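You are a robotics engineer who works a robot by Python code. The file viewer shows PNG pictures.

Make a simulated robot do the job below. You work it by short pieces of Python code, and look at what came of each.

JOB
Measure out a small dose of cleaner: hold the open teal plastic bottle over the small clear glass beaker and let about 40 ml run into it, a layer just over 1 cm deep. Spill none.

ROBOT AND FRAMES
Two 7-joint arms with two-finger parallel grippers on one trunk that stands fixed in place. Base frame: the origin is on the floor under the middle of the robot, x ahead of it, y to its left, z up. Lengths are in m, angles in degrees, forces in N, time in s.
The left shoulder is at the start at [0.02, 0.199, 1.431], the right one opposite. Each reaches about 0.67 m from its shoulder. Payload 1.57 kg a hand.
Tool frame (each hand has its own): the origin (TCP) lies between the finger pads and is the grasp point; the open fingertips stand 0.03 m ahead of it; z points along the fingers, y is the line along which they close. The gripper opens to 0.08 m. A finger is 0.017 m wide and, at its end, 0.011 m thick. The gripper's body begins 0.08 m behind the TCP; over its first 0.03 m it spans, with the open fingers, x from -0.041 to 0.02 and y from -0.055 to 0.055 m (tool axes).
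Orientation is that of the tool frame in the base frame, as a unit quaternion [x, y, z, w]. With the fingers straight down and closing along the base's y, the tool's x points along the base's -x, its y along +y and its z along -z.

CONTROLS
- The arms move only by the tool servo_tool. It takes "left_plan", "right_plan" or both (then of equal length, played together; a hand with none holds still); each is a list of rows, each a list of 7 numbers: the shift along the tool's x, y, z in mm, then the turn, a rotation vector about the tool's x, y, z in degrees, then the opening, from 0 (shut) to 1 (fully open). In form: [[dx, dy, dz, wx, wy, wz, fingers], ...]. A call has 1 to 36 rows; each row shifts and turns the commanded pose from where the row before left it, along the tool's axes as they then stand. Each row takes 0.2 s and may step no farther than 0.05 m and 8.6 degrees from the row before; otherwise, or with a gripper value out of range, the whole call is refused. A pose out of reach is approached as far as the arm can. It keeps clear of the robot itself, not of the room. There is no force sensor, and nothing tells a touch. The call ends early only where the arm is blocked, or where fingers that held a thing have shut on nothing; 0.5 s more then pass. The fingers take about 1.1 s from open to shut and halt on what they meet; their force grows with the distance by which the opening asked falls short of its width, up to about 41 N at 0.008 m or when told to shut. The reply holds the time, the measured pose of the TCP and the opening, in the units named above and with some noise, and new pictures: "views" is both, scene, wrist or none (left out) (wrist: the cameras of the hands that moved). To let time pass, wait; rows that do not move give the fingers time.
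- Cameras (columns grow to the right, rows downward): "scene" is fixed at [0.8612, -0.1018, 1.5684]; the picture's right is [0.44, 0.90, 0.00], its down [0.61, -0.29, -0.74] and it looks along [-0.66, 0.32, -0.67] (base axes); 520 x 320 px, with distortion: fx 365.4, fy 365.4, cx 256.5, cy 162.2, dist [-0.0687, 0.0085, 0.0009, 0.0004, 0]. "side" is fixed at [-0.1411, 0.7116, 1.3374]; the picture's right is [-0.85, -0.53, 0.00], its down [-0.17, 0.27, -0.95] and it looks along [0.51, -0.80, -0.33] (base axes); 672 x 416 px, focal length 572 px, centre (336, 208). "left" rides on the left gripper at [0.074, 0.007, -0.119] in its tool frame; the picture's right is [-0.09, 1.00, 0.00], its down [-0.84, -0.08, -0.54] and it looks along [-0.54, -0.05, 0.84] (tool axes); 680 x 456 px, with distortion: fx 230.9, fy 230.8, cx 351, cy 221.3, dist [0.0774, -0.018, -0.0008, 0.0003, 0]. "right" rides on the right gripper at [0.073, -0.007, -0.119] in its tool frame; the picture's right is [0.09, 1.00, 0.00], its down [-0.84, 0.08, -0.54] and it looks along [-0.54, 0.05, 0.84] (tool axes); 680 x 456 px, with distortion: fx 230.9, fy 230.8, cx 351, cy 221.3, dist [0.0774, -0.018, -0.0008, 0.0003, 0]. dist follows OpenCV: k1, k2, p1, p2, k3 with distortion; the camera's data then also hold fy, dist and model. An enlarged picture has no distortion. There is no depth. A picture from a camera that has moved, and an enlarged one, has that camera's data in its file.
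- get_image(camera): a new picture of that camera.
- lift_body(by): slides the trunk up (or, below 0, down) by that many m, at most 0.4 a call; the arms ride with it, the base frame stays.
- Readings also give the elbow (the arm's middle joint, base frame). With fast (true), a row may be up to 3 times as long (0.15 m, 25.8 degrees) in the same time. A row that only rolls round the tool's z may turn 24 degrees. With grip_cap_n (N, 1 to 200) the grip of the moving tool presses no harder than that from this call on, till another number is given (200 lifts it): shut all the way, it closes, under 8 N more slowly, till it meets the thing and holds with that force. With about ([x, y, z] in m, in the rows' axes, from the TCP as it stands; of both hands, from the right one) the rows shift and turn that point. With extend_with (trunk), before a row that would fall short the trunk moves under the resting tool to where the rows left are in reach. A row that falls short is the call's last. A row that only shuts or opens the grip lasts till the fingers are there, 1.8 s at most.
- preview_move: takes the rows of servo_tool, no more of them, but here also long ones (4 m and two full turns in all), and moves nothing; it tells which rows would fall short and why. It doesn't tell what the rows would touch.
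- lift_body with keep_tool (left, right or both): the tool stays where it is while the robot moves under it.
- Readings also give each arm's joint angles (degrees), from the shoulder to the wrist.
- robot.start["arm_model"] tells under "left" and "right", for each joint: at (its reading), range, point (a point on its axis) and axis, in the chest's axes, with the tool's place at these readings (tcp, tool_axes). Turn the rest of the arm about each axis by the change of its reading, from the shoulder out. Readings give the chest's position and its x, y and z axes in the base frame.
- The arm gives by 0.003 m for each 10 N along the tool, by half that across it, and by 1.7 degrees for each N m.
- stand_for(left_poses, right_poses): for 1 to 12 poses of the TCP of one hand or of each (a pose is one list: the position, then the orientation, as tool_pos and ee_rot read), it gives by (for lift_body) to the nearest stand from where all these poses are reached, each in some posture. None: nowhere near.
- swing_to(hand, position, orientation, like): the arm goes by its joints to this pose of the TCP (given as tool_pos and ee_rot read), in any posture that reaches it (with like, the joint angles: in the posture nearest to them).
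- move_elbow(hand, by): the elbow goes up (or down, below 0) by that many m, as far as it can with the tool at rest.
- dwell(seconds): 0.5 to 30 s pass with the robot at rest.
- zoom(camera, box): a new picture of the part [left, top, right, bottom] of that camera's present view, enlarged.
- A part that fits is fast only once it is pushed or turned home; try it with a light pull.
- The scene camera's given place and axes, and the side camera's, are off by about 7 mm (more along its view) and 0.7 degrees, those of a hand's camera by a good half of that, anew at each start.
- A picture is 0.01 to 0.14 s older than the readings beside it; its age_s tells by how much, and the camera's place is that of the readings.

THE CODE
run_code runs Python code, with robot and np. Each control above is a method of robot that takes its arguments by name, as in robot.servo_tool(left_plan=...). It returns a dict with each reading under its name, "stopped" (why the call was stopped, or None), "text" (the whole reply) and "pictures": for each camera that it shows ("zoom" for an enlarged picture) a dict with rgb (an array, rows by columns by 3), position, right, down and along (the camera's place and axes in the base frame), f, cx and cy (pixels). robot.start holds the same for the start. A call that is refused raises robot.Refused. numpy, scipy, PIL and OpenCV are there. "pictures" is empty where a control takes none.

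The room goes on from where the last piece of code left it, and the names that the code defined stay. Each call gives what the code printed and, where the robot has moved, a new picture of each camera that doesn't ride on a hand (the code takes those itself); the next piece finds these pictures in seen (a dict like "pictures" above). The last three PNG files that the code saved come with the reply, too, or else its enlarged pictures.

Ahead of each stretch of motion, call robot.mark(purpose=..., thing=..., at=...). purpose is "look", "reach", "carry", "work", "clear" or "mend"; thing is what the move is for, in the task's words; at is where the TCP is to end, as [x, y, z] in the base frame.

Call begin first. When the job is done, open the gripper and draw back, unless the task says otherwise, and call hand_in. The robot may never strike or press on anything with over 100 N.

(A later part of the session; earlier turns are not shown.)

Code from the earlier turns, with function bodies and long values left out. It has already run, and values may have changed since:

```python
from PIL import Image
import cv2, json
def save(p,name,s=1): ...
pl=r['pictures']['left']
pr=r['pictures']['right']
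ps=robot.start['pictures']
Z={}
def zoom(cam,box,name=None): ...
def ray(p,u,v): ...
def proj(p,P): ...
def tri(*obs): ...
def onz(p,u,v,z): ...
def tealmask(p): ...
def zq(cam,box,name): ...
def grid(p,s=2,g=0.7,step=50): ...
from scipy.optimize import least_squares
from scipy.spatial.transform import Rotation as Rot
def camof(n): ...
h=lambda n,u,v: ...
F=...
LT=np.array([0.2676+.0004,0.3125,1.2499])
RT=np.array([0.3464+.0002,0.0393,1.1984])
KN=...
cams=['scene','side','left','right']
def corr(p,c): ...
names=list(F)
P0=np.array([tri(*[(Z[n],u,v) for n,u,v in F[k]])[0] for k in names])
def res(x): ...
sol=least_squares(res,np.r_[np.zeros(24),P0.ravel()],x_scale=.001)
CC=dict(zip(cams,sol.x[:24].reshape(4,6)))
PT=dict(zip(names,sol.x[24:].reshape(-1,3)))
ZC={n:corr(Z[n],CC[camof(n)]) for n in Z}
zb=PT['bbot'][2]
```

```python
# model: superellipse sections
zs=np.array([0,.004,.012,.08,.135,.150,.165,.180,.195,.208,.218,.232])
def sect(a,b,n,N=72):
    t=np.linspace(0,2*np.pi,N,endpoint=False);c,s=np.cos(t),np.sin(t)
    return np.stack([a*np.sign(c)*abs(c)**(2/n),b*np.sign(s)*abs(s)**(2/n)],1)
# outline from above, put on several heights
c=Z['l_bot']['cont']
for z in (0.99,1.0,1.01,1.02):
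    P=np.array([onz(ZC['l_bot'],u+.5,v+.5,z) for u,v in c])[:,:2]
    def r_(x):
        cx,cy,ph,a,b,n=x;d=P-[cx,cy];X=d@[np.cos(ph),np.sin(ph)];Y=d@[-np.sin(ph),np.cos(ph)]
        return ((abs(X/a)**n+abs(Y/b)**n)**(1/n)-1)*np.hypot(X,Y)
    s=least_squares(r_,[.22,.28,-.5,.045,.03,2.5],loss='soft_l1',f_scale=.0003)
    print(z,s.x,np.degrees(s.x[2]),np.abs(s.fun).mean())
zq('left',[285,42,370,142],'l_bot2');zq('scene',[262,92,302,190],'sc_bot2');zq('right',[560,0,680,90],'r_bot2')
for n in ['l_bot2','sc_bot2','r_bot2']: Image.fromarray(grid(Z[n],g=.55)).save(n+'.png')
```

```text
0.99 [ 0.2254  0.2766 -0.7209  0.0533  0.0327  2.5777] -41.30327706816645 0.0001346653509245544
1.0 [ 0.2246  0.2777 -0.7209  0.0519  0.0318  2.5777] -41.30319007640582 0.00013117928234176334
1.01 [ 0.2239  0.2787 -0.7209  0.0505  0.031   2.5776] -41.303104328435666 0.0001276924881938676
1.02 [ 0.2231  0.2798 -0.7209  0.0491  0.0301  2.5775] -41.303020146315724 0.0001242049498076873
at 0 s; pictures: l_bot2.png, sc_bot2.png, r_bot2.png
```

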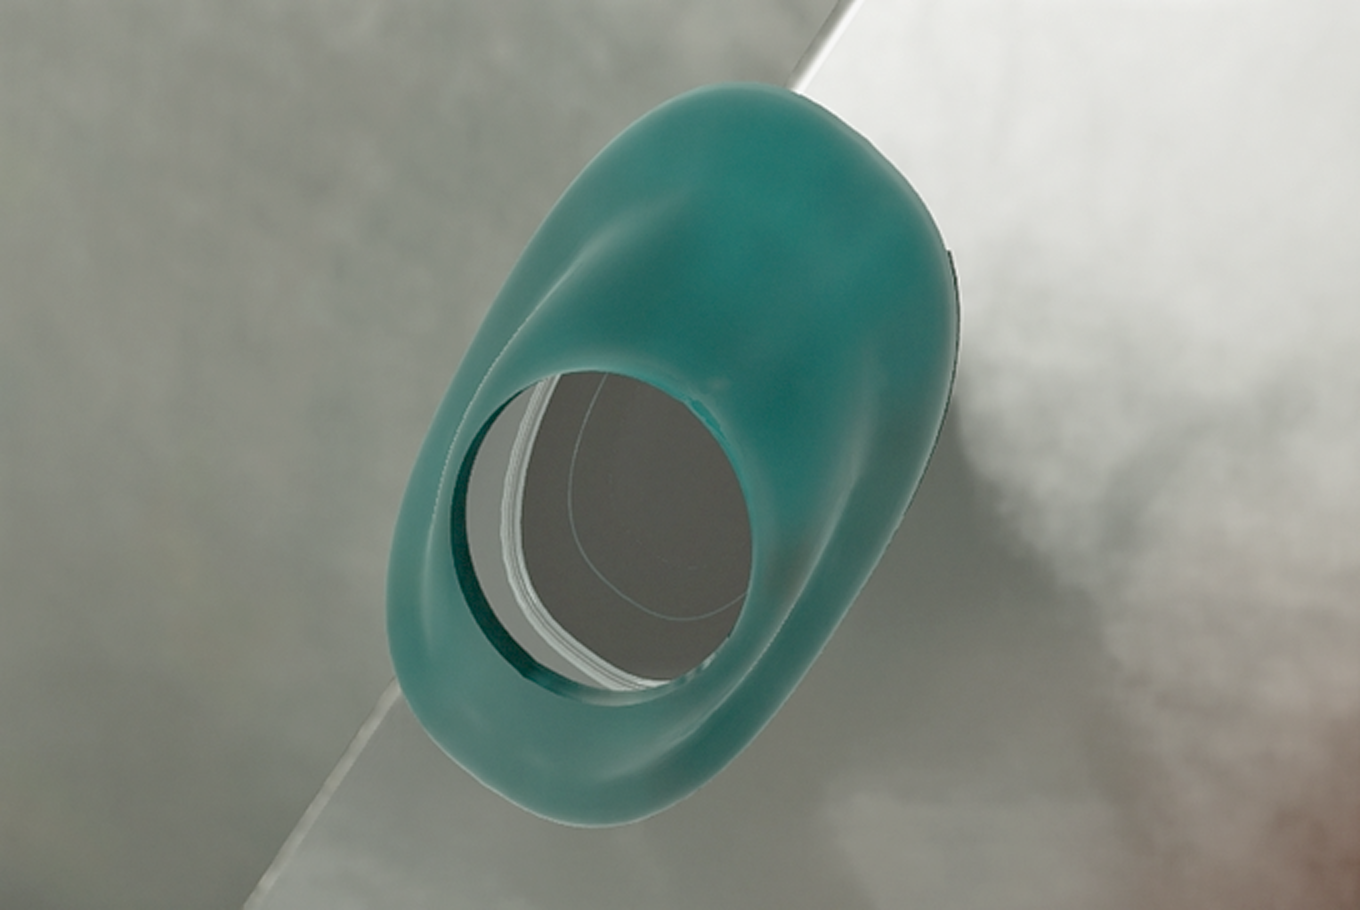

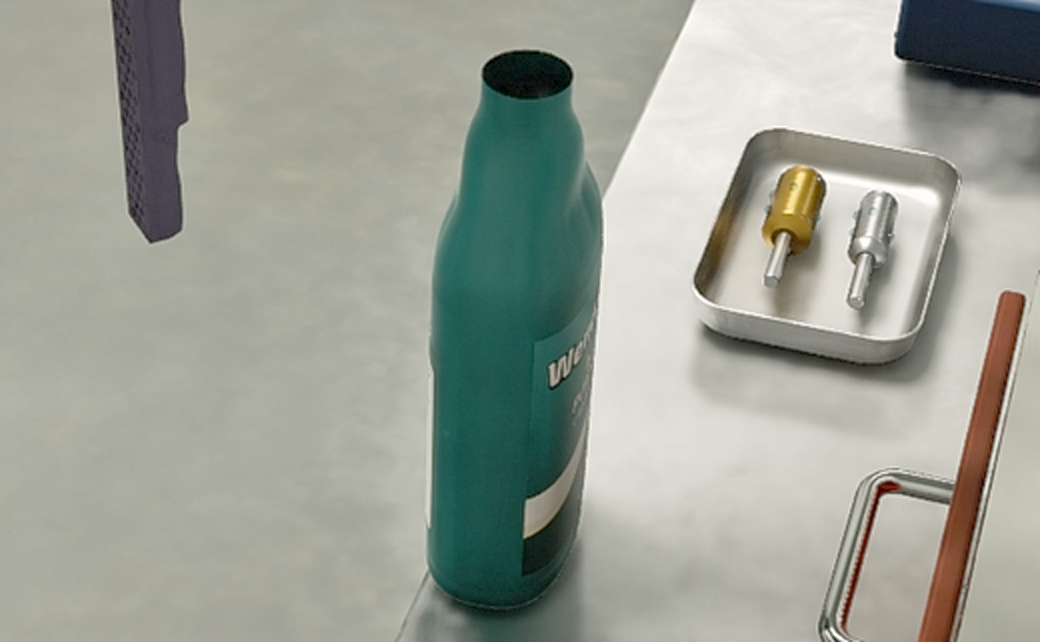

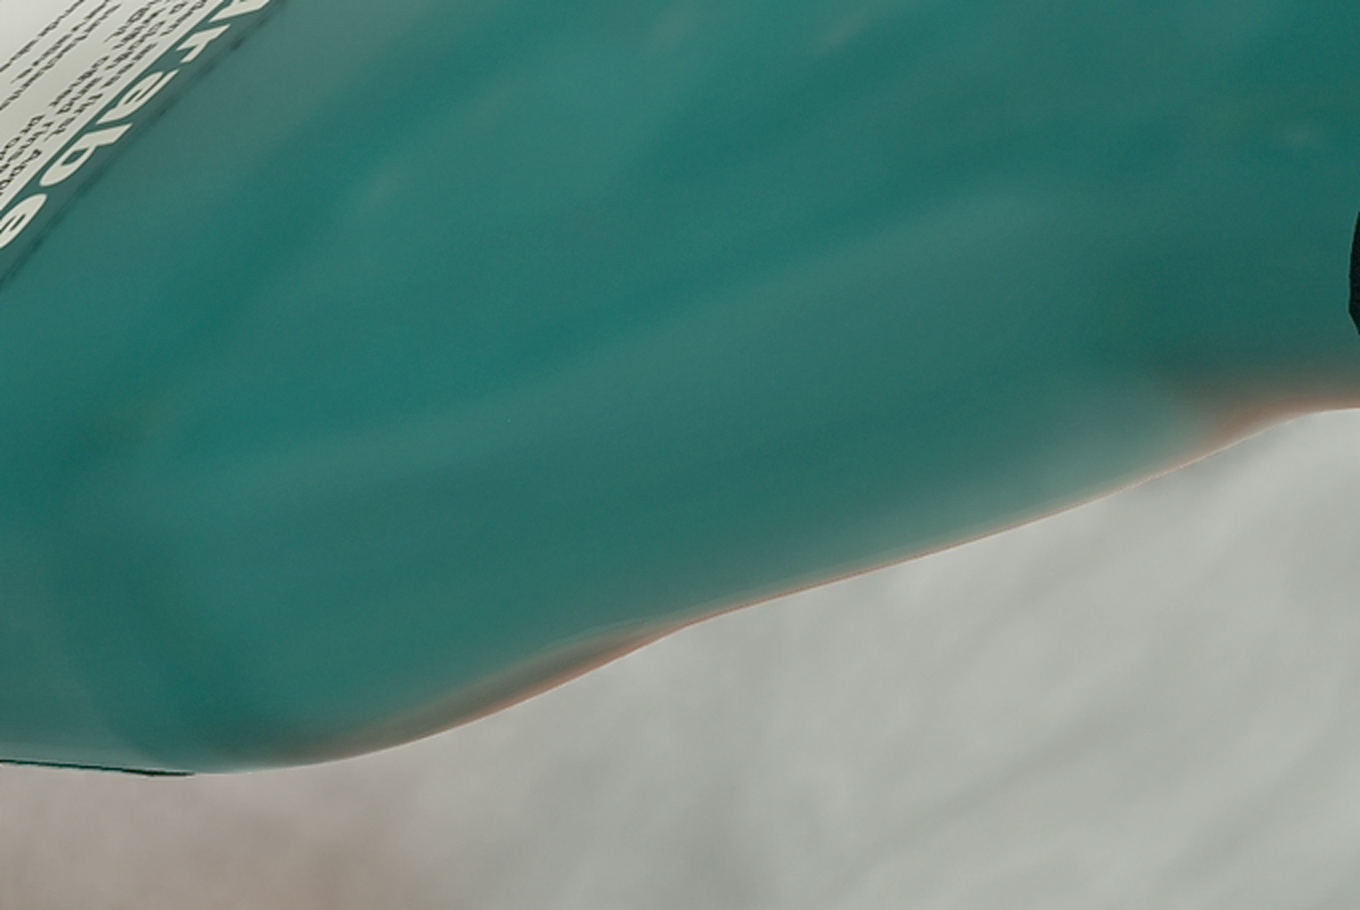

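```python
from scipy.interpolate import PchipInterpolator as PC
from scipy.ndimage import map_coordinates
ZC={n:corr(Z[n],CC[camof(n)]) for n in Z}
pts=[]
def gray(p): return np.asarray(p['rgb']).astype(float)[...,0]
def edge_rows(n,rows,x0,x1):
    g=gray(Z[n]);o=[]
    for v in rows:
        s=1 if x1>x0 else -1;xs=np.arange(x0,x1,s);l=g[v,xs];d=l[:-2]-l[2:]
        idx=np.where(d>0.25*l[:-2].clip(40))[0]
        if len(idx):
            i=idx[0];i=i+np.argmax(d[i:i+3]);o.append((n,xs[i+1]+.5,v+.5))
    return o
pts+=edge_rows('si_bot',range(50,270,4),200,300)+edge_rows('si_bot',range(50,265,4),420,300)
pts+=edge_rows('sc_bot2',range(40,175,3),190,270)+edge_rows('sc_bot2',range(40,90,3),300,260)+edge_rows('sc_bot2',range(110,270,5),320,260)+edge_rows('sc_bot2',range(266,282,3),190,270)
pts+=[('l_bot',u+.5,v+.5) for u,v in Z['l_bot']['cont'][::12]]
pts+=[h('r_bot2',u,v) for u,v in [(220,773),(300,767),(400,747),(500,713),(600,669),(700,623),(800,592),(900,563),(1000,531),(1100,496),(1200,456),(1280,420),(1350,408)]]
pts+=[('r_bot',u,v) for u,v in [(130,240),(250,249),(67,185),(100,113),(160,47)]]
pts+=[h('sc_bot2',u,v) for u,v in [(490,610),(450,600),(535,600)]]
RO=np.array([ray(ZC[n],u,v) for n,u,v in pts])
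zk=np.array([0,.01,.13,.145,.16,.175,.19,.205,.215,.222,.232]);ZB=.861
zz=np.linspace(0,.232,233)
def prof(x):
    a=np.r_[x[4]-.003,x[4],x[4],x[6:12],x[18],x[18]];b=np.r_[x[5]-.003,x[5],x[5],x[12:18],x[18],x[18]]
    return PC(zk,a)(zz),PC(zk,b)(zz),np.interp(zz,[0,.16,.205,.222],[x[3],x[3],x[19],2])
def r_(x):
    a,b,n=prof(x);o,d=RO[:,0],RO[:,1]
    t=(zz[None]+ZB-o[:,2:3])/d[:,2:3];X=o[:,0:1]+t*d[:,0:1]-x[0];Y=o[:,1:2]+t*d[:,1:2]-x[1]
    c,s=np.cos(x[2]),np.sin(x[2]);U,V=X*c+Y*s,-X*s+Y*c
    f=(abs(U/a)**n+abs(V/b)**n)**(1/n)
    return np.r_[((f-1)*np.sqrt(a*b)).min(1),0.03*(x[6:18]-x0[6:18]),.001*(x[19]-2.3)]
x0=np.r_[.2225,.28,-.72,2.6,.05,.0305,.05,.047,.041,.034,.026,.02,.0305,.028,.024,.022,.02,.018,.017,2.3]
s=least_squares(r_,x0,loss='soft_l1',f_scale=.0005,x_scale=np.r_[.001,.001,.02,.1,[.001]*15,.1]);BX=s.x
print(BX,np.degrees(BX[2]),np.abs(s.fun).mean())
A_,B_,N_=prof(BX)
print('neck',[np.linalg.norm(onz(ZC['l_mouth'],u,v,1.0928)[:2]-PT['mouth'][:2]) for u,v in [(170,220),(350,416),(494,250),(310,57)]])
print('rim',[np.linalg.norm(onz(ZC['sc_bea'],u,v,.9556)[:2]-PT['rim'][:2]) for u,v in [(330,120),(254,51),(254,188),(185,150),(171,103)]],onz(ZC['sc_bea'],171,103,.9556))
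# inner band
band=[(277,62),(250,130),(235,230),(250,300),(290,355),(340,388),(390,397)]
for z in (.861,.88,.9,.92,.95,.98,1.0):
    P=np.array([onz(ZC['l_mouth'],u,v,z)[:2]-BX[:2] for u,v in band]);c,s_=np.cos(BX[2]),np.sin(BX[2]);U,V=P@[c,s_],P@[-s_,c]
    print(z,(abs(U/BX[4])**BX[3]+abs(V/BX[5])**BX[3])**(1/BX[3]))
# capacity by tilt
g=np.arange(-.055,.055,.001)+.0005
U,V,W=np.meshgrid(g,g,zz,indexing='ij');ins=(abs(U/(A_-.001))**N_+abs(V/(B_-.001))**N_<1)&(W>.002)
VOX=np.stack([U[ins],V[ins],W[ins]],1)+np.random.uniform(-.0005,.0005,(ins.sum(),3));print('vol',len(VOX)/1000)
for th in (30,40,50,55,60,65,70,72,74,76,78,80,82,84,86,88,90):
    t=np.radians(th);print(th,[int((((VOX[:,2]-.232)*np.cos(t)-(VOX[:,k]-.0165)*np.sin(t))<0).sum()/1000) for k in(1,0)])
```

```text
code10:32: RuntimeWarning: invalid value encountered in sqrt
  return np.r_[((f-1)*np.sqrt(a*b)).min(1),0.03*(x[6:18]-x0[6:18]),.001*(x[19]-2.3)]
[ 0.2231  0.2802 -0.7188  2.4201  0.0494  0.0316  0.0429  0.0492  0.0355  0.025   0.0111  0.0012  0.0313  0.0302  0.0255  0.0215  0.0214  0.0184
  0.0165  5.1909] -41.18511924279694 0.00040215650360275117
neck [np.float64(0.01694944728258159), np.float64(0.017804121728671757), np.float64(0.017203385347002186), np.float64(0.01632130901607572)]
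rim [np.float64(0.03482780978500295), np.float64(0.035889798845852895), np.float64(0.03339684620336256), np.float64(0.034370181713531615), np.float64(0.037713930605958304)] [0.5282 0.0705 0.9556]
0.861 [1.0949 1.1265 1.1711 1.1947 1.2022 1.1885 1.1467]
0.88 [1.0356 1.0599 1.0956 1.1156 1.1233 1.1119 1.0764]
0.9 [0.974  0.9906 1.0163 1.0324 1.0403 1.0315 1.0032]
0.92 [0.9134 0.9221 0.9373 0.9491 0.9574 0.9514 0.9309]
0.95 [0.8245 0.8212 0.8195 0.8244 0.8331 0.8321 0.8249]
0.98 [0.7385 0.7234 0.7029 0.6996 0.7091 0.7143 0.723 ]
1.0 [0.6829 0.6604 0.6263 0.6165 0.6265 0.6371 0.6583]
vol 898.896
30 [891, 891]
40 [889, 890]
50 [885, 882]
55 [879, 865]
60 [866, 842]
65 [842, 806]
70 [801, 750]
72 [777, 718]
74 [745, 678]
76 [704, 630]
78 [647, 577]
80 [572, 523]
82 [490, 468]
84 [405, 413]
86 [321, 358]
88 [238, 305]
90 [159, 252]
at 0 s; pictures: none, as the robot has not moved
```

```python
sideC=corr(ps['side'],CC['side']);prC=corr(pr,CC['right']);plC=corr(pl,CC['left'])
uw=lambda P:np.array([(P[0]-P[1])/2**.5,(P[0]+P[1])/2**.5,P[2]])
for n,o in {'cup':[(sideC,117,240),(prC,360,298)],'meterbtn':[(sideC,184,257),(prC,329,258)],'jugbot':[(sideC,157,238),(prC,296,296)]}.items():
    P,e=tri(*o);print(n,P,uw(P),e)
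for u,v in[(309,260),(338,236),(384,281)]:P=onz(prC,u,v,.88);print('meter',P,uw(P))
for u,v in[(455,62),(420,18)]:P=onz(plC,u,v,.875);print('tray',P,uw(P))
AM=robot.start['arm_model']
def fk(hand,q,chest=np.array([.0009,.0002,1.4313])):
    m=AM[hand];R=np.eye(3);t=np.zeros(3);P=[]
    for i in range(7):
        p=np.array(m['point'][i]);a=np.array(m['axis'][i]);a=a/np.linalg.norm(a)
        P.append(R@p+t+chest);Ri=Rot.from_rotvec(a*np.radians(q[i]-m['at'][i])).as_matrix()
        t=t+R@(p-Ri@p);R=R@Ri
    return R@np.array(m['tcp'])+t+chest,R@np.array(m['tool_axes']).T,np.array(P)
def ik(hand,p,R,q0,dz=0,w=2e-5):
    rg=np.array(AM[hand]['range']);ch=np.array([.0009,.0002,1.4313+dz])
    def f(q):
        a,b,_=fk(hand,q,ch);lim=np.maximum(0,20-np.minimum(q-rg[:,0],rg[:,1]-q))
        return np.r_[a-p,.2*Rot.from_matrix(b@R.T).as_rotvec(),w*(q-q0),w*lim]
    s=least_squares(f,np.clip(q0,rg[:,0]+.1,rg[:,1]-.1),bounds=(rg[:,0],rg[:,1]))
    return s.x,np.linalg.norm(s.fun[:6]),fk(hand,s.x,ch)[2]
Rz=lambda d:Rot.from_euler('z',d,degrees=True).as_matrix();Rx=lambda d:Rot.from_euler('x',d,degrees=True).as_matrix();Ry=lambda d:Rot.from_euler('y',d,degrees=True).as_matrix()
BOT=np.array([.2228,.2801,.861]);HEAD=-41.2;BEA=np.array([.5525,.100,.9556]);HB=.232;RN=.017
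# bottle frame: x long axis, y thin axis (left), z up. tool in bottle frame:
def grasp(pitch,hz=.10,back=.005): return np.array([-back*np.cos(np.radians(pitch)),0,hz+back*np.sin(np.radians(pitch))]),Ry(90+pitch)
def bpose(lip,head,th): 
    R=Rz(head)@Rx(-th);return lip-R@np.array([0,RN,HB]),R
qL=np.array(AM['left']['at'])
for pitch in(15,25):
  gp,gR=grasp(pitch)
  for dz in(-.18,-.24):
    q,e,P=ik('left',BOT+Rz(HEAD)@(gp-gR[:,2]*.10),Rz(HEAD)@gR,qL,dz);print(pitch,dz,'pre',q.round(),round(e,4),P[3],P[5])
    q,e,P=ik('left',BOT+Rz(HEAD)@gp,Rz(HEAD)@gR,q,dz);print('  grasp',q.round(),round(e,4),P[3])
    for hd in(-41,-30,-20):
        q2=q
        for th in(30,60,85):
            o,R=bpose(BEA+[0,0,.02+(85-th)*.002],hd,th);q2,e,P=ik('left',o+R@gp,R@gR,q2,dz)
        print('   pour',hd,q2.round(),round(e,4),'elbow',uw(P[3]),'wrist',uw(P[5]),'tcp',o+R@gp)
zq('side',[150,232,230,320],'si_b0');Image.fromarray(grid(Z['si_b0'],g=1)).save('b0.png')
```

```text
cup [0.7351 0.098  0.9449] [0.4505 0.5891 0.9449] [0.0009, 0.0009]
meterbtn [0.6541 0.0151 0.8988] [0.4518 0.4732 0.8988] [0.0003, 0.0003]
jugbot [ 0.8353 -0.0741  0.8699] [0.643  0.5382 0.8699] [0.0007, 0.0007]
meter [ 0.6827 -0.0354  0.88  ] [0.5078 0.4577 0.88  ]
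meter [0.6009 0.0325 0.88  ] [0.4019 0.4479 0.88  ]
meter [0.7394 0.1653 0.88  ] [0.406  0.6397 0.88  ]
tray [0.2066 0.4953 0.875 ] [-0.2041  0.4963  0.875 ]
tray [0.1438 0.4307 0.875 ] [-0.2029  0.4062  0.875 ]
15 -0.18 pre [ -26.   11.   75.   94.  104. -112.  -89.] 0.0 [-0.0723  0.2683  1.0405] [-0.0061  0.4805  1.0425]
  grasp [ -19.    1.   61.  104.   93. -100.  -87.] 0.0 [-0.0456  0.225   1.0215]
   pour -41 [ 25. -20.  32.  63.  62. -73. -17.] 0.0 elbow [0.0069 0.1894 1.0536] wrist [0.1182 0.3695 0.9859] tcp [0.4625 0.0038 0.9811]
   pour -30 [ 20. -22.  21.  66.  68. -54. -17.] 0.0 elbow [0.0034 0.1686 1.0488] wrist [0.1394 0.3327 0.9859] tcp [ 0.4825 -0.0116  0.9811]
   pour -20 [ 19. -23.  12.  63.  77. -36. -21.] 0.0 elbow [0.0052 0.1621 1.0496] wrist [0.1645 0.3033 0.9859] tcp [ 0.5029 -0.0221  0.9811]
15 -0.24 pre [ 103.  147. -124.  106.  152.  -71. -109.] 0.0001 [-0.1594  0.3476  1.1333] [-0.0061  0.4806  1.0426]
  grasp [ 112.  139. -140.  118.  146.  -47. -105.] 0.0 [-0.1293  0.3688  1.1102]
   pour -41 [  77.   31. -121.   81.   82.   38.   85.] 0.0 elbow [-0.0528  0.3758  1.1279] wrist [0.1182 0.3695 0.9859] tcp [0.4625 0.0038 0.9811]
   pour -30 [ 35.  24. -54.  83. 154.  -1. -28.] 0.0 elbow [-0.0801  0.3102  1.0127] wrist [0.1394 0.3327 0.9859] tcp [ 0.4825 -0.0116  0.9811]
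   pour -20 [ 33.  16. -52.  80. 139.  10. -19.] 0.0 elbow [-0.0566  0.2881  1.0028] wrist [0.1645 0.3033 0.9859] tcp [ 0.5029 -0.0221  0.9811]
25 -0.18 pre [ -26.   11.   77.  108.   99. -112.  -78.] 0.0 [-0.073   0.2681  1.0408] [0.008  0.4682 1.0941]
  grasp [ -20.    1.   60.  114.   85. -100.  -79.] 0.0 [-0.0478  0.2263  1.0223]
   pour -41 [ 36. -14.  36.  47.  59. -81. -21.] 0.0 elbow [0.0139 0.234  1.0719] wrist [0.1285 0.4054 0.989 ] tcp [0.4632 0.0042 0.9812]
   pour -30 [ 31. -21.  34.  55.  60. -68. -20.] 0.0 elbow [0.0208 0.2008 1.0661] wrist [0.1427 0.3699 0.989 ] tcp [ 0.4831 -0.0111  0.9812]
   pour -20 [ 27. -22.  23.  56.  68. -51. -20.] 0.0 elbow [0.018  0.1866 1.061 ] wrist [0.1613 0.3406 0.989 ] tcp [ 0.5035 -0.0214  0.9812]
25 -0.24 pre [  94.  147. -114.  117.  147.  -64.  -98.] 0.0001 [-0.1653  0.3495  1.1667] [0.0081 0.4682 1.0942]
  grasp [ 100.  133. -132.  126.  141.  -37.  -95.] 0.0 [-0.1228  0.3874  1.1488]
   pour -41 [  83.   24. -135.   68.   70.   49.  108.] 0.0 elbow [-0.026   0.3694  1.1447] wrist [0.1285 0.4054 0.989 ] tcp [0.4632 0.0042 0.9812]
   pour -30 [ 43.  26. -62.  74. 161. -16. -27.] 0.0 elbow [-0.071   0.3313  1.0363] wrist [0.1427 0.3699 0.989 ] tcp [ 0.4831 -0.0111  0.9812]
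   pour -20 [ 39.  20. -55.  75. 144.  -4. -17.] 0.0 elbow [-0.0566  0.3093  1.0196] wrist [0.1613 0.3405 0.989 ] tcp [ 0.5035 -0.0214  0.9812]
at 0 s; pictures: b0.png
```

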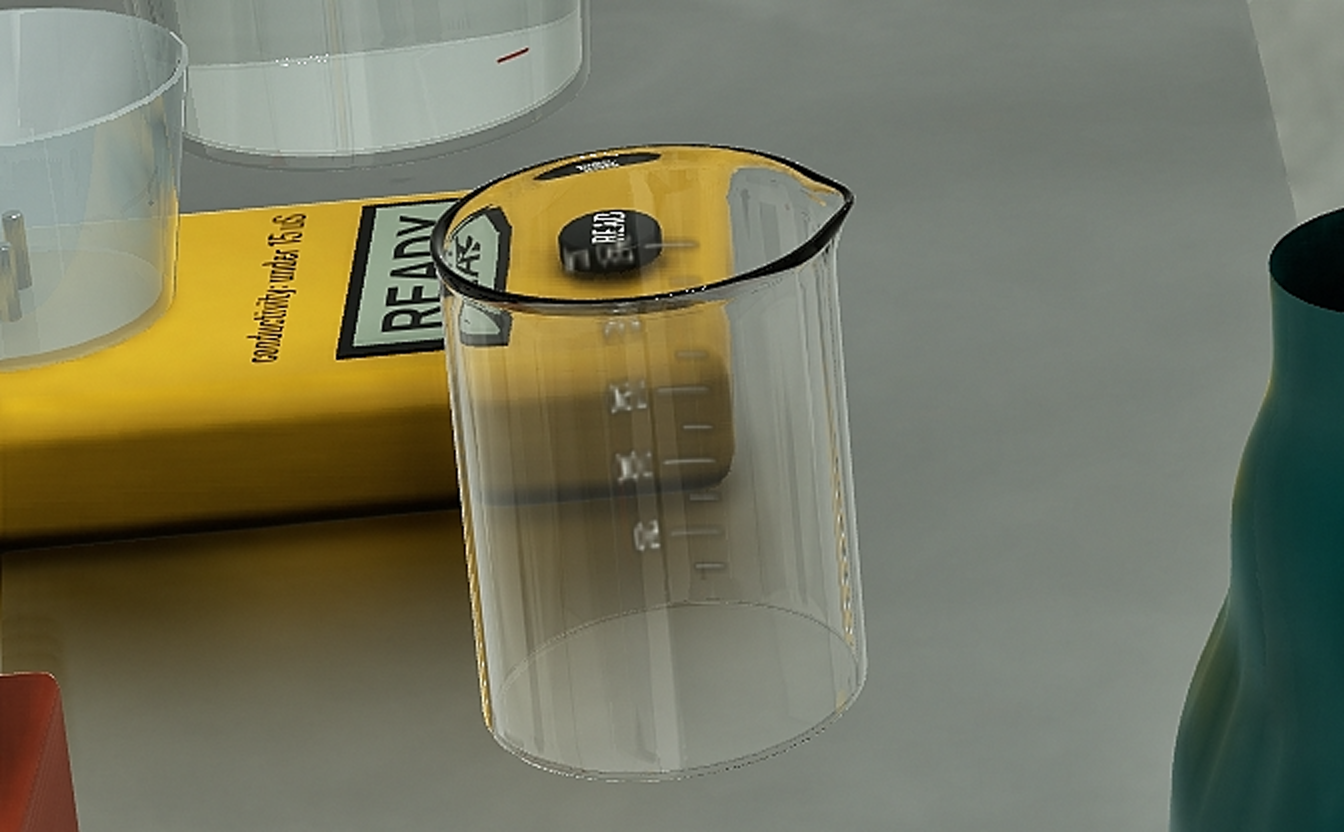

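```python
def pose_of(r,hand): return np.array(r[hand+'_tool_pos']),Rot.from_quat(r[hand+'_ee_rot']).as_matrix()
def rows_from(p,R,poses,g):
    out=[]
    for i,(p2,R2) in enumerate(poses):
        gi=g[i] if hasattr(g,'__len__') else g
        out.append([*map(float,R.T@(p2-p)*1000),*map(float,np.degrees(Rot.from_matrix(R.T@R2).as_rotvec())),float(gi)]);p,R=p2,R2
    return out
def bpose(lip,az,th,psi):
    # az: compass of pouring direction; psi: pouring side turned from +y toward +x of the bottle
    R=Rz(az-90)@Rx(-th)@Rz(psi);l=Rz(-psi)@np.array([0,RN,HB]);return lip-R@l,R
p0,R0=pose_of(robot.start,'left')
def seq(pitch,d,az,psi):
    gp,gR=grasp(pitch);up=np.array([0,0,d]);Rg=Rz(HEAD)@gR;pg=BOT+Rz(HEAD)@gp
    S=[(pg-.08*Rg[:,2]+up,Rg),(pg+up,Rg),(pg+up+[0,0,.04],Rg)]
    for th,dzz,bk in((30,.15,.07),(65,.055,.015),(88,.02,.005)):
        o,R=bpose(BEA+[-bk*np.cos(np.radians(az)),-bk*np.sin(np.radians(az)),dzz],az,th,psi);S.append((o+R@gp+up,R@gR))
    return S
r=robot.preview_move(left_plan=rows_from(p0,R0,seq(20,.15,60,20),1));print(r)
def manifold(p,R):
    out=[]
    for k in range(25):
        rg=np.array(AM['left']['range']);q,e,P=ik('left',p,R,np.random.uniform(rg[:,0],rg[:,1]),0,1e-7)
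        if e<1e-3 and q[1]<90: out.append((q,P))
    return sorted(out,key=lambda o:o[0][1])
S=seq(20,.15,60,20)
for i in(0,1,5):
    print(i)
    for q,P in manifold(*S[i]):print(q.round(),P[3]-[0,0,.15],uw(P[3]-[0,0,.15]),uw(P[5]-[0,0,.15]))
```

```text
{'stopped': None, 'text': 'left hand would fall short: row 2, 4, 5, 6 (row 2: joint 2, 3 at its end (1 is at the shoulder); short by 0.035 m and 0.0 degrees; the last pose is in reach with the trunk moved by -0.3 m; with extend_with the robot looks for a place from which the rows are in reach)', 'left hand would fall short': 'row 2, 4, 5, 6 (row 2: joint 2, 3 at its end (1 is at the shoulder); short by 0.035 m and 0.0 degrees; the last pose is in reach with the trunk moved by -0.3 m; with extend_with the robot looks for a place from which the rows are in reach)', 'pictures': {}}
0
[-30.  10.  66.  98. -79. 102.  88.] [-0.0841  0.2637  1.0747] [-0.246   0.127   1.0747] [-0.3171  0.3372  1.0619]
[-37.  14.  59.  98. -72.  92.  86.] [-0.1064  0.2786  1.0932] [-0.2722  0.1218  1.0932] [-0.3171  0.3372  1.0619]
[-40.  16.  57.  97. 111. -89. -95.] [-0.1129  0.2845  1.1004] [-0.281   0.1213  1.1004] [-0.3171  0.3372  1.0619]
[-42.  17.  55.  97. 113. -87. -96.] [-0.1174  0.2891  1.1062] [-0.2875  0.1214  1.1062] [-0.3171  0.3372  1.0619]
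[-47.  20.  51.  97. 118. -81. -99.] [-0.127   0.3017  1.1216] [-0.3031  0.1235  1.1216] [-0.3171  0.3372  1.0619]
[114.  77. 143.  98.  61.  81.  -9.] [0.0627 0.4361 1.2772] [-0.264   0.3527  1.2772] [-0.3171  0.3372  1.0619]
[117.  78. 141.  98.  60.  80.  -9.] [0.0593 0.4366 1.278 ] [-0.2668  0.3507  1.278 ] [-0.3171  0.3372  1.0619]
1
[ -13.   -3.   65.  102.   81. -105.  -91.] [-0.0232  0.212   1.0451] [-0.1663  0.1335  1.0451] [-0.2421  0.3422  1.0345]
[-30.   9.  48. 102.  98. -83. -91.] [-0.0812  0.255   1.0707] [-0.2377  0.1229  1.0707] [-0.2421  0.3422  1.0345]
[-45.  26.  32. 102. 118. -60. -99.] [-0.1113  0.3173  1.1186] [-0.303   0.1456  1.1186] [-0.2421  0.3422  1.0345]
[-51.  35.  26. 102. -50.  52.  74.] [-0.1111  0.3447  1.1425] [-0.3223  0.1652  1.1425] [-0.2421  0.3422  1.0345]
[-55.  42.  21. 102. -37.  45.  65.] [-0.1043  0.3676  1.1637] [-0.3337  0.1862  1.1637] [-0.2421  0.3422  1.0345]
[ -66.   68.    6.  102. -164.  -40. -157.] [-0.0462  0.4227  1.2229] [-0.3315  0.2662  1.2229] [-0.2421  0.3423  1.0341]
[-47.  88. -30. 102.  49.  51.  -2.] [0.0203 0.4377 1.2497] [-0.2951  0.3238  1.2497] [-0.2421  0.3422  1.0345]
[-18.  89. -60. 102.  51.  52.  -3.] [0.0247 0.4378 1.2506] [-0.2921  0.327   1.2506] [-0.2421  0.3422  1.0345]
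[-11.  89. -67. 102.  51.  52.  -3.] [0.0253 0.4378 1.2508] [-0.2917  0.3274  1.2508] [-0.2421  0.3422  1.0345]
[ -5.  89. -74. 102.  51.  53.  -3.] [0.0258 0.4378 1.2509] [-0.2913  0.3278  1.2509] [-0.2421  0.3422  1.0345]
[ 17.  89. -95. 102.  52.  53.  -3.] [0.0273 0.4378 1.2512] [-0.2902  0.3289  1.2512] [-0.2421  0.3422  1.0345]
[  8.  89. -86. 102.  52.  53.  -3.] [0.0267 0.4378 1.2511] [-0.2906  0.3285  1.2511] [-0.2421  0.3422  1.0345]
[ 11.  89. -90. 102.  52.  53.  -3.] [0.027  0.4378 1.2511] [-0.2905  0.3286  1.2511] [-0.2421  0.3422  1.0345]
[ 12.  89. -90. 102.  52.  53.  -3.] [0.027  0.4378 1.2511] [-0.2905  0.3286  1.2511] [-0.2421  0.3422  1.0345]
5
[ 22.  -8.  -4.  71.  54. -49.  28.] [0.1344 0.1635 1.0721] [-0.0205  0.2106  1.0721] [0.1538 0.3481 1.0596]
[ 23.  -3. -11.  71.  59. -45.  32.] [0.1373 0.1817 1.0714] [-0.0314  0.2256  1.0714] [0.1538 0.3481 1.0596]
[  26.    7.  -27.   71. -112.   35. -140.] [0.1473 0.215  1.0771] [-0.0479  0.2562  1.0771] [0.1538 0.3481 1.0596]
[  34.   17.  -48.   71. -101.   22. -132.] [0.167  0.2502 1.097 ] [-0.0588  0.295   1.097 ] [0.1538 0.3481 1.0596]
[  77.   18. -130.   71.  105.   26.   86.] [0.2455 0.2537 1.2142] [-0.0059  0.353   1.2142] [0.1538 0.3481 1.0596]
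[  74.   21. -122.   71.  101.   21.   83.] [0.2396 0.2621 1.2031] [-0.0159  0.3547  1.2031] [0.1538 0.3481 1.0596]
[  42.   22.  -64.   71.  -92.   12. -128.] [0.184  0.2671 1.1179] [-0.0588  0.3189  1.1179] [0.1538 0.3481 1.0596]
[  44.   23.  -68.   71.  -89.   10. -128.] [0.1878 0.2697 1.123 ] [-0.0579  0.3235  1.123 ] [0.1538 0.3481 1.0596]
[ 47.  24. -73.  71.  96.  -7.  51.] [0.1931 0.2726 1.1301] [-0.0562  0.3293  1.1301] [0.1538 0.3481 1.0596]
[ 49.  24. -76.  71. 103.  -5.  47.] [0.197  0.2743 1.1355] [-0.0546  0.3333  1.1355] [0.1538 0.3481 1.0596]
[  62.   25. -101.   71.  -92.   -9. -100.] [0.2209 0.2753 1.1713] [-0.0384  0.3509  1.1713] [0.1538 0.3481 1.0596]
[  52.   25.  -83.   71.  -37.    2. -169.] [0.2035 0.2762 1.1448] [-0.0514  0.3392  1.1448] [0.1538 0.3481 1.0596]
[ 53.  25. -84.  71. -16.   1. 172.] [0.2045 0.2763 1.1463] [-0.0508  0.34    1.1463] [0.1538 0.3481 1.0596]
[ 53.  25. -85.  71.   3.   1. 153.] [0.2053 0.2765 1.1474] [-0.0503  0.3406  1.1474] [0.1538 0.3481 1.0596]
[ 53.  25. -85.  71.   5.   1. 151.] [0.2053 0.2765 1.1475] [-0.0503  0.3407  1.1475] [0.1538 0.3481 1.0596]
[ 54.  25. -85.  71.   8.   1. 148.] [0.2055 0.2765 1.1477] [-0.0502  0.3408  1.1477] [0.1538 0.3481 1.0596]
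[ 54.  25. -86.  71.  28.   1. 129.] [0.2063 0.2766 1.149 ] [-0.0497  0.3415  1.149 ] [0.1538 0.3481 1.0596]
[  55.   25.  -87.   71. -136.   -2.  -66.] [0.2073 0.2767 1.1503] [-0.0491  0.3422  1.1503] [0.1538 0.3481 1.0596]
at 0 s; pictures: scene, side
```

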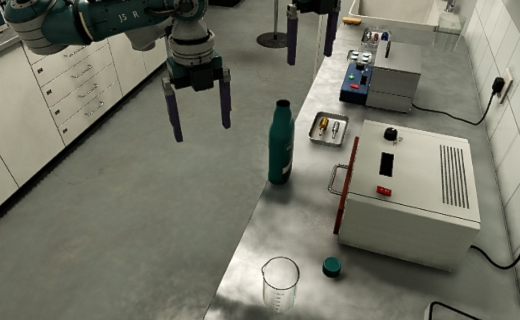

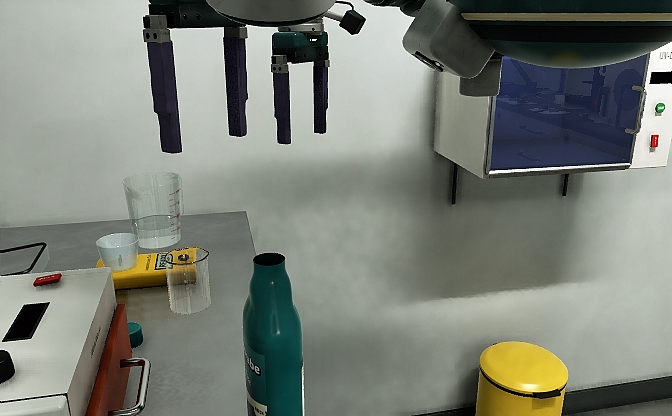

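```python
pr0,Rr0=pose_of(robot.start,'right')
def prev(S,rt=np.array([0,-.28,.05])):
    L=rows_from(p0,R0,S,1);Rr=rows_from(pr0,Rr0,[(pr0+rt,Rr0)]*len(L),1)
    try: return robot.preview_move(left_plan=L,right_plan=Rr)['text']
    except robot.Refused as e: return 'REF '+str(e)
for pitch in(10,20,30):
  for d in(.10,.15,.2):
    for az,psi in((60,20),(55,35)):
        print(pitch,d,az,psi,prev(seq(pitch,d,az,psi))[:230])
```

```text
10 0.1 60 20 left hand would fall short: row 4 (row 4: the arm would meet the robot's body; short by 0.154 m and 16.0 degrees; the last pose is in reach with the trunk moved by 0.05 m; with extend_with the robot looks for a place from which th
10 0.1 55 35 left hand would fall short: row 4, 5, 6 (row 4: the arm would meet the robot's body; short by 0.266 m and 35.0 degrees; the last pose is in reach with the trunk moved by -0.35 m; with extend_with the robot looks for a place from w
10 0.15 60 20 left hand would fall short: row 4 (row 4: the arm would meet the robot's body; short by 0.19 m and 20.0 degrees; the last pose is in reach with the trunk moved by 0.1 m; with extend_with the robot looks for a place from which the 
10 0.15 55 35 left hand would fall short: row 4, 5, 6 (row 4: the arm would meet the robot's body; short by 0.293 m and 38.0 degrees; the last pose is in reach with the trunk moved by -0.3 m; with extend_with the robot looks for a place from wh
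10 0.2 60 20 left hand would fall short: row 4 (row 4: the arm would meet the robot's body; short by 0.189 m and 20.0 degrees; the last pose is in reach with the trunk moved by -0.25 m; with extend_with the robot looks for a place from which t
10 0.2 55 35 left hand would fall short: row 4 (row 4: the arm would meet the robot's body; short by 0.268 m and 35.0 degrees; the last pose is in reach with the trunk moved by -0.25 m; with extend_with the robot looks for a place from which t
20 0.1 60 20 left hand would fall short: row 1, 2, 3, 4, 5, 6 (row 1: joint 2, 3 at its end (1 is at the shoulder); short by 0.009 m and 4.0 degrees; the last pose is in reach with the trunk moved by -0.35 m; with extend_with the robot looks f
20 0.1 55 35 left hand would fall short: row 1, 2, 3, 4, 5, 6 (row 1: joint 2, 3 at its end (1 is at the shoulder); short by 0.009 m and 4.0 degrees; another posture of the arm reaches the last pose; with extend_with the robot looks for a plac
20 0.15 60 20 left hand would fall short: row 2, 4, 5, 6 (row 2: joint 2, 3 at its end (1 is at the shoulder); short by 0.035 m and 0.0 degrees; the last pose is in reach with the trunk moved by -0.3 m; with extend_with the robot looks for a pl
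20 0.15 55 35 left hand would fall short: row 2, 4, 5, 6 (row 2: joint 2, 3 at its end (1 is at the shoulder); short by 0.035 m and 0.0 degrees; another posture of the arm reaches the last pose; with extend_with the robot looks for a place from
20 0.2 60 20 left hand would fall short: row 4 (row 4: the arm would meet the robot's body; short by 0.121 m and 14.0 degrees; the last pose is in reach with the trunk moved by -0.25 m; with extend_with the robot looks for a place from which t
20 0.2 55 35 left hand would fall short: row 4 (row 4: the arm would meet the robot's body; short by 0.231 m and 30.0 degrees; another posture of the arm reaches the last pose; with extend_with the robot looks for a place from which the rows a
30 0.1 60 20 left hand would fall short: row 4 (row 4: the arm would meet the robot's body; short by 0.042 m and 5.0 degrees; another posture of the arm reaches the last pose; with extend_with the robot looks for a place from which the rows ar
30 0.1 55 35 left hand would fall short: row 4 (row 4: the arm would meet the robot's body; short by 0.182 m and 24.0 degrees; another posture of the arm reaches the last pose; with extend_with the robot looks for a place from which the rows a
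30 0.15 60 20 left hand would fall short: row 2, 4, 5, 6 (row 2: joint 2, 3 at its end (1 is at the shoulder); short by 0.009 m and 0.0 degrees; another posture of the arm reaches the last pose; with extend_with the robot looks for a place from
30 0.15 55 35 left hand would fall short: row 2, 4, 5, 6 (row 2: joint 2, 3 at its end (1 is at the shoulder); short by 0.009 m and 0.0 degrees; another posture of the arm reaches the last pose; with extend_with the robot looks for a place from
30 0.2 60 20 every row is in reach
30 0.2 55 35 left hand would fall short: row 4 (row 4: joint 4 at its end (1 is at the shoulder); short by 0.28 m and 37.0 degrees; another posture of the arm reaches the last pose; with extend_with the robot looks for a place from which the r
at 0 s; pictures: scene, side
```

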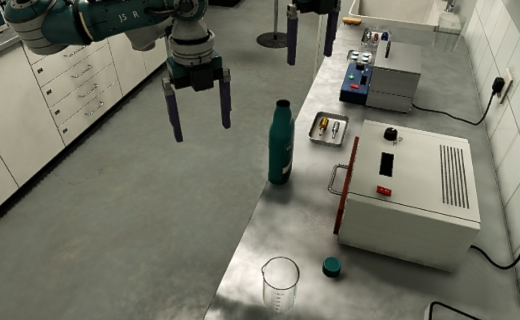

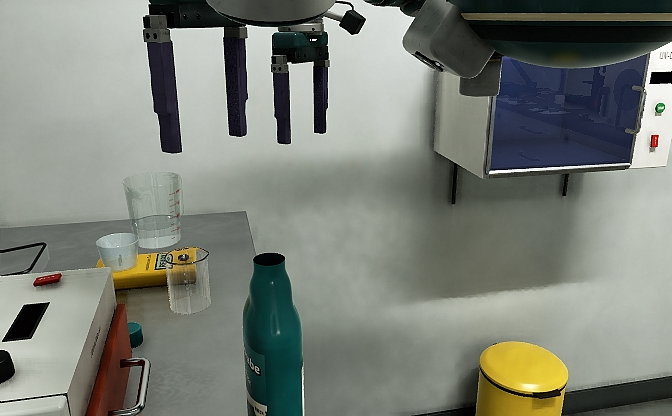

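```python
import time
def seq2(pitch,d,az,psi,app,via):
    gp,gR=grasp(pitch);up=np.array([0,0,d]);Rg=Rz(HEAD)@gR;pg=BOT+Rz(HEAD)@gp
    a=Rz(HEAD)@np.array([-np.cos(np.radians(app)),0,np.sin(np.radians(app))])
    S=[(pg+.08*a+up,Rg),(pg+up,Rg),(pg+up+[0,0,.04],Rg)]
    if via: S.append((pg+up+[.14,-.14+via,.07],Rg))
    for th,dzz,bk in((30,.15,.07),(65,.055,.015),(88,.02,.005)):
        o,R=bpose(BEA+[-bk*np.cos(np.radians(az)),-bk*np.sin(np.radians(az)),dzz],az,th,psi);S.append((o+R@gp+up,R@gR))
    return S+S[-2::-1]
t=time.time()
for pitch in(15,28):
  for d in(.08,.13,.2):
    for az,psi in((45,15),(50,30)):
      for via in(0,.06):
        print(pitch,d,az,psi,via,prev(seq2(pitch,d,az,psi,pitch,via)).replace('left hand would fall short:','')[:110])
print(time.time()-t)
```

```text
15 0.08 45 15 0 every row is in reach
15 0.08 45 15 0.06 every row is in reach
15 0.08 50 30 0  row 4 (row 4: the arm would meet the robot's body; short by 0.164 m and 19.0 degrees; another posture of the 
15 0.08 50 30 0.06  row 5 (row 5: the arm would meet the robot's body; short by 0.127 m and 24.0 degrees; another posture of the 
15 0.13 45 15 0 every row is in reach
15 0.13 45 15 0.06 every row is in reach
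15 0.13 50 30 0  row 4 (row 4: the arm would meet the robot's body; short by 0.201 m and 23.0 degrees; another posture of the 
15 0.13 50 30 0.06  row 5 (row 5: the arm would meet the robot's body; short by 0.126 m and 23.0 degrees; another posture of the 
15 0.2 45 15 0 every row is in reach
15 0.2 45 15 0.06 every row is in reach
15 0.2 50 30 0  row 4 (row 4: the arm would meet the robot's body; short by 0.174 m and 20.0 degrees; another posture of the 
15 0.2 50 30 0.06  row 5 (row 5: the arm would meet the robot's body; short by 0.096 m and 17.0 degrees; another posture of the 
28 0.08 45 15 0  row 6, 7 (row 6: the arm is stretched; short by 0.014 m and 18.0 degrees; another posture of the arm reaches 
28 0.08 45 15 0.06  row 7, 8 (row 7: the arm is stretched; short by 0.014 m and 19.0 degrees; another posture of the arm reaches 
28 0.08 50 30 0  row 4 (row 4: the arm would meet the robot's body; short by 0.14 m and 16.0 degrees; another posture of the a
28 0.08 50 30 0.06  row 5 (row 5: the arm would meet the robot's body; short by 0.077 m and 14.0 degrees; another posture of the 
28 0.13 45 15 0 every row is in reach
28 0.13 45 15 0.06 every row is in reach
28 0.13 50 30 0  row 9 (row 9: joint 1 at its end (1 is at the shoulder); short by 0.068 m and 7.0 degrees; another posture of
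28 0.13 50 30 0.06  row 5 (row 5: the arm would meet the robot's body; short by 0.039 m and 7.0 degrees; another posture of the a
28 0.2 45 15 0 every row is in reach
28 0.2 45 15 0.06 every row is in reach
28 0.2 50 30 0 every row is in reach
28 0.2 50 30 0.06 every row is in reach
15.212717294692993
at 0 s; pictures: scene, side
```

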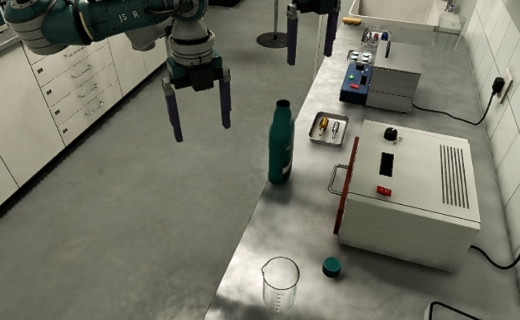

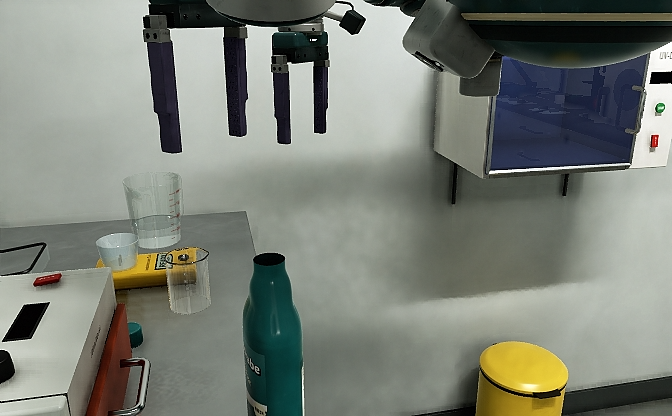

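```python
from scipy.spatial.transform import Slerp
from scipy.interpolate import CubicSpline
def ease(n): 
    s=np.arange(1,n+1)/n;return .5-.5*np.cos(np.pi*s)
def rint(Ra,Rb,s): return Ra@Rot.from_rotvec(s*Rot.from_matrix(Ra.T@Rb).as_rotvec()).as_matrix()
def line(A,B,n,e=True): return [(A[0]+(B[0]-A[0])*s,rint(A[1],B[1],s)) for s in(ease(n) if e else np.arange(1,n+1)/n)]
def lipat(th,az):
    dzz=np.interp(th,[55,65,75,82,95],[.06,.04,.027,.022,.020]);bk=np.interp(th,[55,65,75],[.012,.008,.006])
    return BEA+[-bk*np.cos(np.radians(az)),-bk*np.sin(np.radians(az)),dzz]
def pourpose(th,az,psi,gp,gR,off=np.zeros(3)):
    o,R=bpose(lipat(th,az)+off,az,th,psi);return o+R@gp,R@gR
def carry(G,E,S):
    # up first, then along the bench edge, tilting in the second half
    c=[G[0],G[0]+[0,0,.10],E[0]+[-.10,.08,.05],E[0]];out=[]
    for s in S:
        p=(1-s)**3*c[0]+3*s*(1-s)**2*c[1]+3*s*s*(1-s)*c[2]+s**3*c[3]
        k=np.clip((s-.45)/.55,0,1)**1.8;out.append((p,rint(G[1],E[1],k)))
    return out
ak=np.interp(zz,[0,.145,.16,.19,.21,.222],[.05,.05,.047,.036,.026,.017])
SURF=np.concatenate([np.c_[sect(ak[i],B_[i],2.5 if zz[i]<.2 else 2,48),np.full(48,zz[i])] for i in range(0,233,2)])
def clear(T,gp,gR):
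    R=T[1]@gR.T;P=(SURF-gp)@R.T+T[0];rr=np.linalg.norm(P[:,:2]-BEA[:2],axis=1)
    dd=np.hypot(rr-.036,np.maximum(P[:,2]-BEA[2],0));m=(np.array([0,0,HB])-gp)@R.T+T[0]
    return round(np.degrees(np.arccos(min(1,R[2,2])))),round(P[:,2].min()-.861,3),round(dd.min(),3),uw(m).round(3),uw(T[0]-.21*T[1][:,2]).round(3)
for pitch,d,az,psi in[(15,.10,55,20),(15,.12,55,20),(15,.14,55,20),(15,.14,55,15),(15,.16,55,15),(12,.14,55,15),(18,.14,55,20),(15,.14,60,20),(12,.12,55,20)]:
    gp,gR=grasp(pitch);G=(BOT+Rz(HEAD)@gp,Rz(HEAD)@gR);up=np.array([0,0,d]);PRE=(G[0]-.08*G[1][:,2],G[1])
    S=[PRE,G]+carry(G,pourpose(65,az,psi,gp,gR),np.arange(1,9)/8)+[pourpose(t,az,psi,gp,gR) for t in(78,92)]
    S=[(p+up,R) for p,R in S+S[-2::-1]]
    print(pitch,d,az,psi,prev(line((p0,R0),S[0],12)+S[1:],np.array([0,-.26,.03]))[:150])
gp,gR=grasp(15);G=(BOT+Rz(HEAD)@gp,Rz(HEAD)@gR)
for T in carry(G,pourpose(65,55,20,gp,gR),np.arange(1,15)/14)+[pourpose(t,55,20,gp,gR) for t in(70,75,80,85,90)]:print(clear(T,gp,gR))
```

```text
15 0.1 55 20 every row is in reach
15 0.12 55 20 every row is in reach
15 0.14 55 20 every row is in reach
15 0.14 55 15 every row is in reach
15 0.16 55 15 every row is in reach
12 0.14 55 15 every row is in reach
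18 0.14 55 20 every row is in reach
15 0.14 60 20 left hand would fall short: row 20 (row 20: the arm would meet the robot's body; short by 0.011 m and 3.0 degrees; another posture of the arm reaches 
12 0.12 55 20 every row is in reach
(0, np.float64(0.019), np.float64(0.286), array([-0.037,  0.355,  1.112]), array([-0.244,  0.341,  1.036]))
(0, np.float64(0.034), np.float64(0.277), array([-0.026,  0.353,  1.127]), array([-0.233,  0.34 ,  1.05 ]))
(0, np.float64(0.045), np.float64(0.261), array([-0.009,  0.351,  1.138]), array([-0.216,  0.337,  1.061]))
(0, np.float64(0.051), np.float64(0.241), array([0.013, 0.348, 1.144]), array([-0.194,  0.334,  1.068]))
(0, np.float64(0.055), np.float64(0.218), array([0.04 , 0.344, 1.148]), array([-0.167,  0.33 ,  1.072]))
(0, np.float64(0.056), np.float64(0.192), array([0.071, 0.341, 1.149]), array([-0.137,  0.327,  1.072]))
(1, np.float64(0.053), np.float64(0.165), array([0.104, 0.339, 1.147]), array([-0.103,  0.323,  1.071]))
(4, np.float64(0.047), np.float64(0.141), array([0.139, 0.343, 1.142]), array([-0.068,  0.318,  1.068]))
(10, np.float64(0.039), np.float64(0.118), array([0.176, 0.353, 1.134]), array([-0.03 ,  0.314,  1.064]))
(18, np.float64(0.031), np.float64(0.097), array([0.212, 0.368, 1.122]), array([0.007, 0.31 , 1.06 ]))
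(27, np.float64(0.023), np.float64(0.078), array([0.246, 0.386, 1.105]), array([0.045, 0.307, 1.056]))
(38, np.float64(0.018), np.float64(0.058), array([0.277, 0.407, 1.081]), array([0.081, 0.307, 1.051]))
(51, np.float64(0.017), np.float64(0.037), array([0.303, 0.428, 1.05 ]), array([0.116, 0.309, 1.047]))
(65, np.float64(0.021), np.float64(0.017), array([0.323, 0.446, 1.011]), array([0.148, 0.315, 1.043]))
(70, np.float64(0.033), np.float64(0.014), array([0.322, 0.449, 1.005]), array([0.147, 0.32 , 1.046]))
(75, np.float64(0.045), np.float64(0.011), array([0.322, 0.451, 0.999]), array([0.146, 0.327, 1.048]))
(80, np.float64(0.06), np.float64(0.011), array([0.322, 0.453, 0.996]), array([0.145, 0.332, 1.052]))
(85, np.float64(0.078), np.float64(0.012), array([0.321, 0.454, 0.994]), array([0.143, 0.339, 1.058]))
(90, np.float64(0.096), np.float64(0.015), array([0.321, 0.455, 0.993]), array([0.142, 0.346, 1.064]))
at 0 s; pictures: scene, side
```

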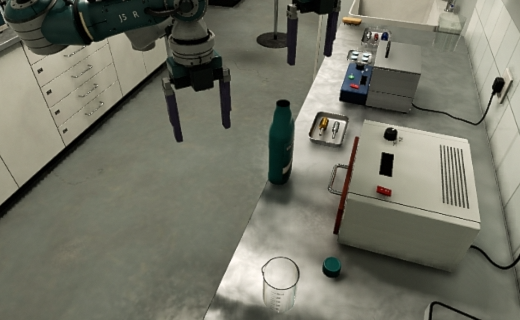

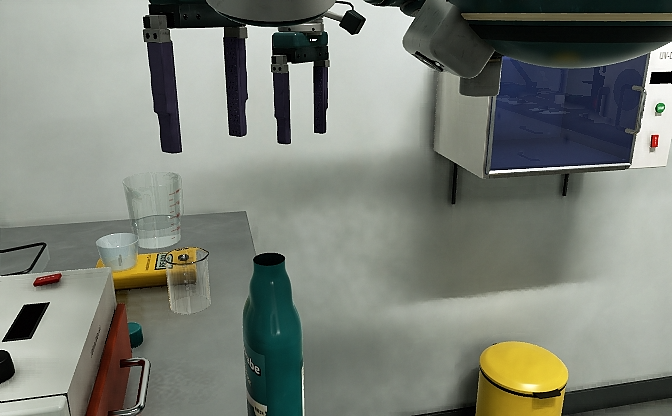

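```python
PITCH,D,AZ,PSI=15,.13,55,18
gp,gR=grasp(PITCH,.10,.004);G=(BOT+Rz(HEAD)@gp,Rz(HEAD)@gR);PRE=(G[0]-.085*G[1][:,2],G[1]);up=np.array([0,0,D])
n=16
LP=line((p0,R0),(PRE[0]+up,PRE[1]),n);RP=line((pr0,Rr0),(pr0+[0,-.26,.02],Rr0),n)
S=[G]+carry(G,pourpose(65,AZ,PSI,gp,gR),np.arange(1,8)/7)+[pourpose(90,AZ,PSI,gp,gR)];S=[(p+up,R) for p,R in S+S[-2::-1]+[PRE]]
t=robot.preview_move(left_plan=rows_from(p0,R0,LP+S,1),right_plan=rows_from(pr0,Rr0,RP+[RP[-1]]*len(S),1))['text'];print(t)
if t.startswith('every'):
    robot.mark(purpose='reach',thing='open teal plastic bottle',at=[float(v) for v in G[0]])
    r=robot.servo_tool(left_plan=rows_from(p0,R0,LP,1),right_plan=rows_from(pr0,Rr0,RP,1));print(r['text'])
    p,R=pose_of(r,'left');print(p-LP[-1][0])
    if not r['stopped'] and np.linalg.norm(p-LP[-1][0])<.004:
        r=robot.lift_body(by=-D);print(r['text']);print(PRE[0],Rot.from_matrix(PRE[1]).as_quat())
        r=robot.get_image(camera='left');pl1=r['pictures']['left'];save(pl1,'left.png',2)
```

```text
every row is in reach
t: 4.3
left_tool_pos: [0.1593, 0.335, 1.1155]
left_ee_rot: [0.277, 0.743, -0.214, 0.571]
left_finger_gap: 0.0802
left_joint angles: [-33.5, 14.5, 57.0, 84.6, 109.5, -95.7, -103.6]
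left_elbow: [-0.0923, 0.2815, 1.2344]
right_tool_pos: [0.3456, -0.2198, 1.2191]
right_ee_rot: [-0.001, 1.0, 0.0, 0.0]
right_finger_gap: 0.0798
right_joint angles: [75.4, 51.5, -71.0, 103.5, 82.8, -99.2, 49.9]
right_elbow: [0.184, -0.372, 1.3956]
left joints allow a turn about the tool's z of: [70.0, -300.0]
right joints allow a turn about the tool's z of: [120.0, -220.0]
trunk travel left (down, up): [-0.806, 0.434]
chest position: [0.0009, 0.0002, 1.4309]
chest axes: [[1.0, 0.0, 0.0], [0.0, 1.0, 0.0], [0.0, 0.0, 1.0]]
[ 0.0012 -0.0017  0.0015]
t: 6.5
left_tool_pos: [0.1594, 0.3363, 0.9859]
left_ee_rot: [0.277, 0.744, -0.213, 0.57]
left_finger_gap: 0.0802
left_joint angles: [-33.6, 14.6, 56.9, 84.5, 109.6, -95.6, -103.6]
left_elbow: [-0.0945, 0.2801, 1.1045]
right_tool_pos: [0.3458, -0.2193, 1.0883]
right_ee_rot: [-0.001, 1.0, 0.0, 0.0]
right_finger_gap: 0.0798
right_joint angles: [75.4, 51.4, -71.1, 103.6, 82.8, -99.2, 50.1]
right_elbow: [0.1868, -0.3701, 1.2641]
trunk travel left (down, up): [-0.676, 0.564]
chest position: [0.0, -0.0005, 1.2996]
chest axes: [[1.0, 0.0, 0.0], [0.0, 1.0, 0.0], [0.0, 0.0, 1.0]]
[0.1581 0.3367 0.984 ] [ 0.2791  0.7426 -0.2142  0.5698]
at 6 s; pictures: scene, side, left.png
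```

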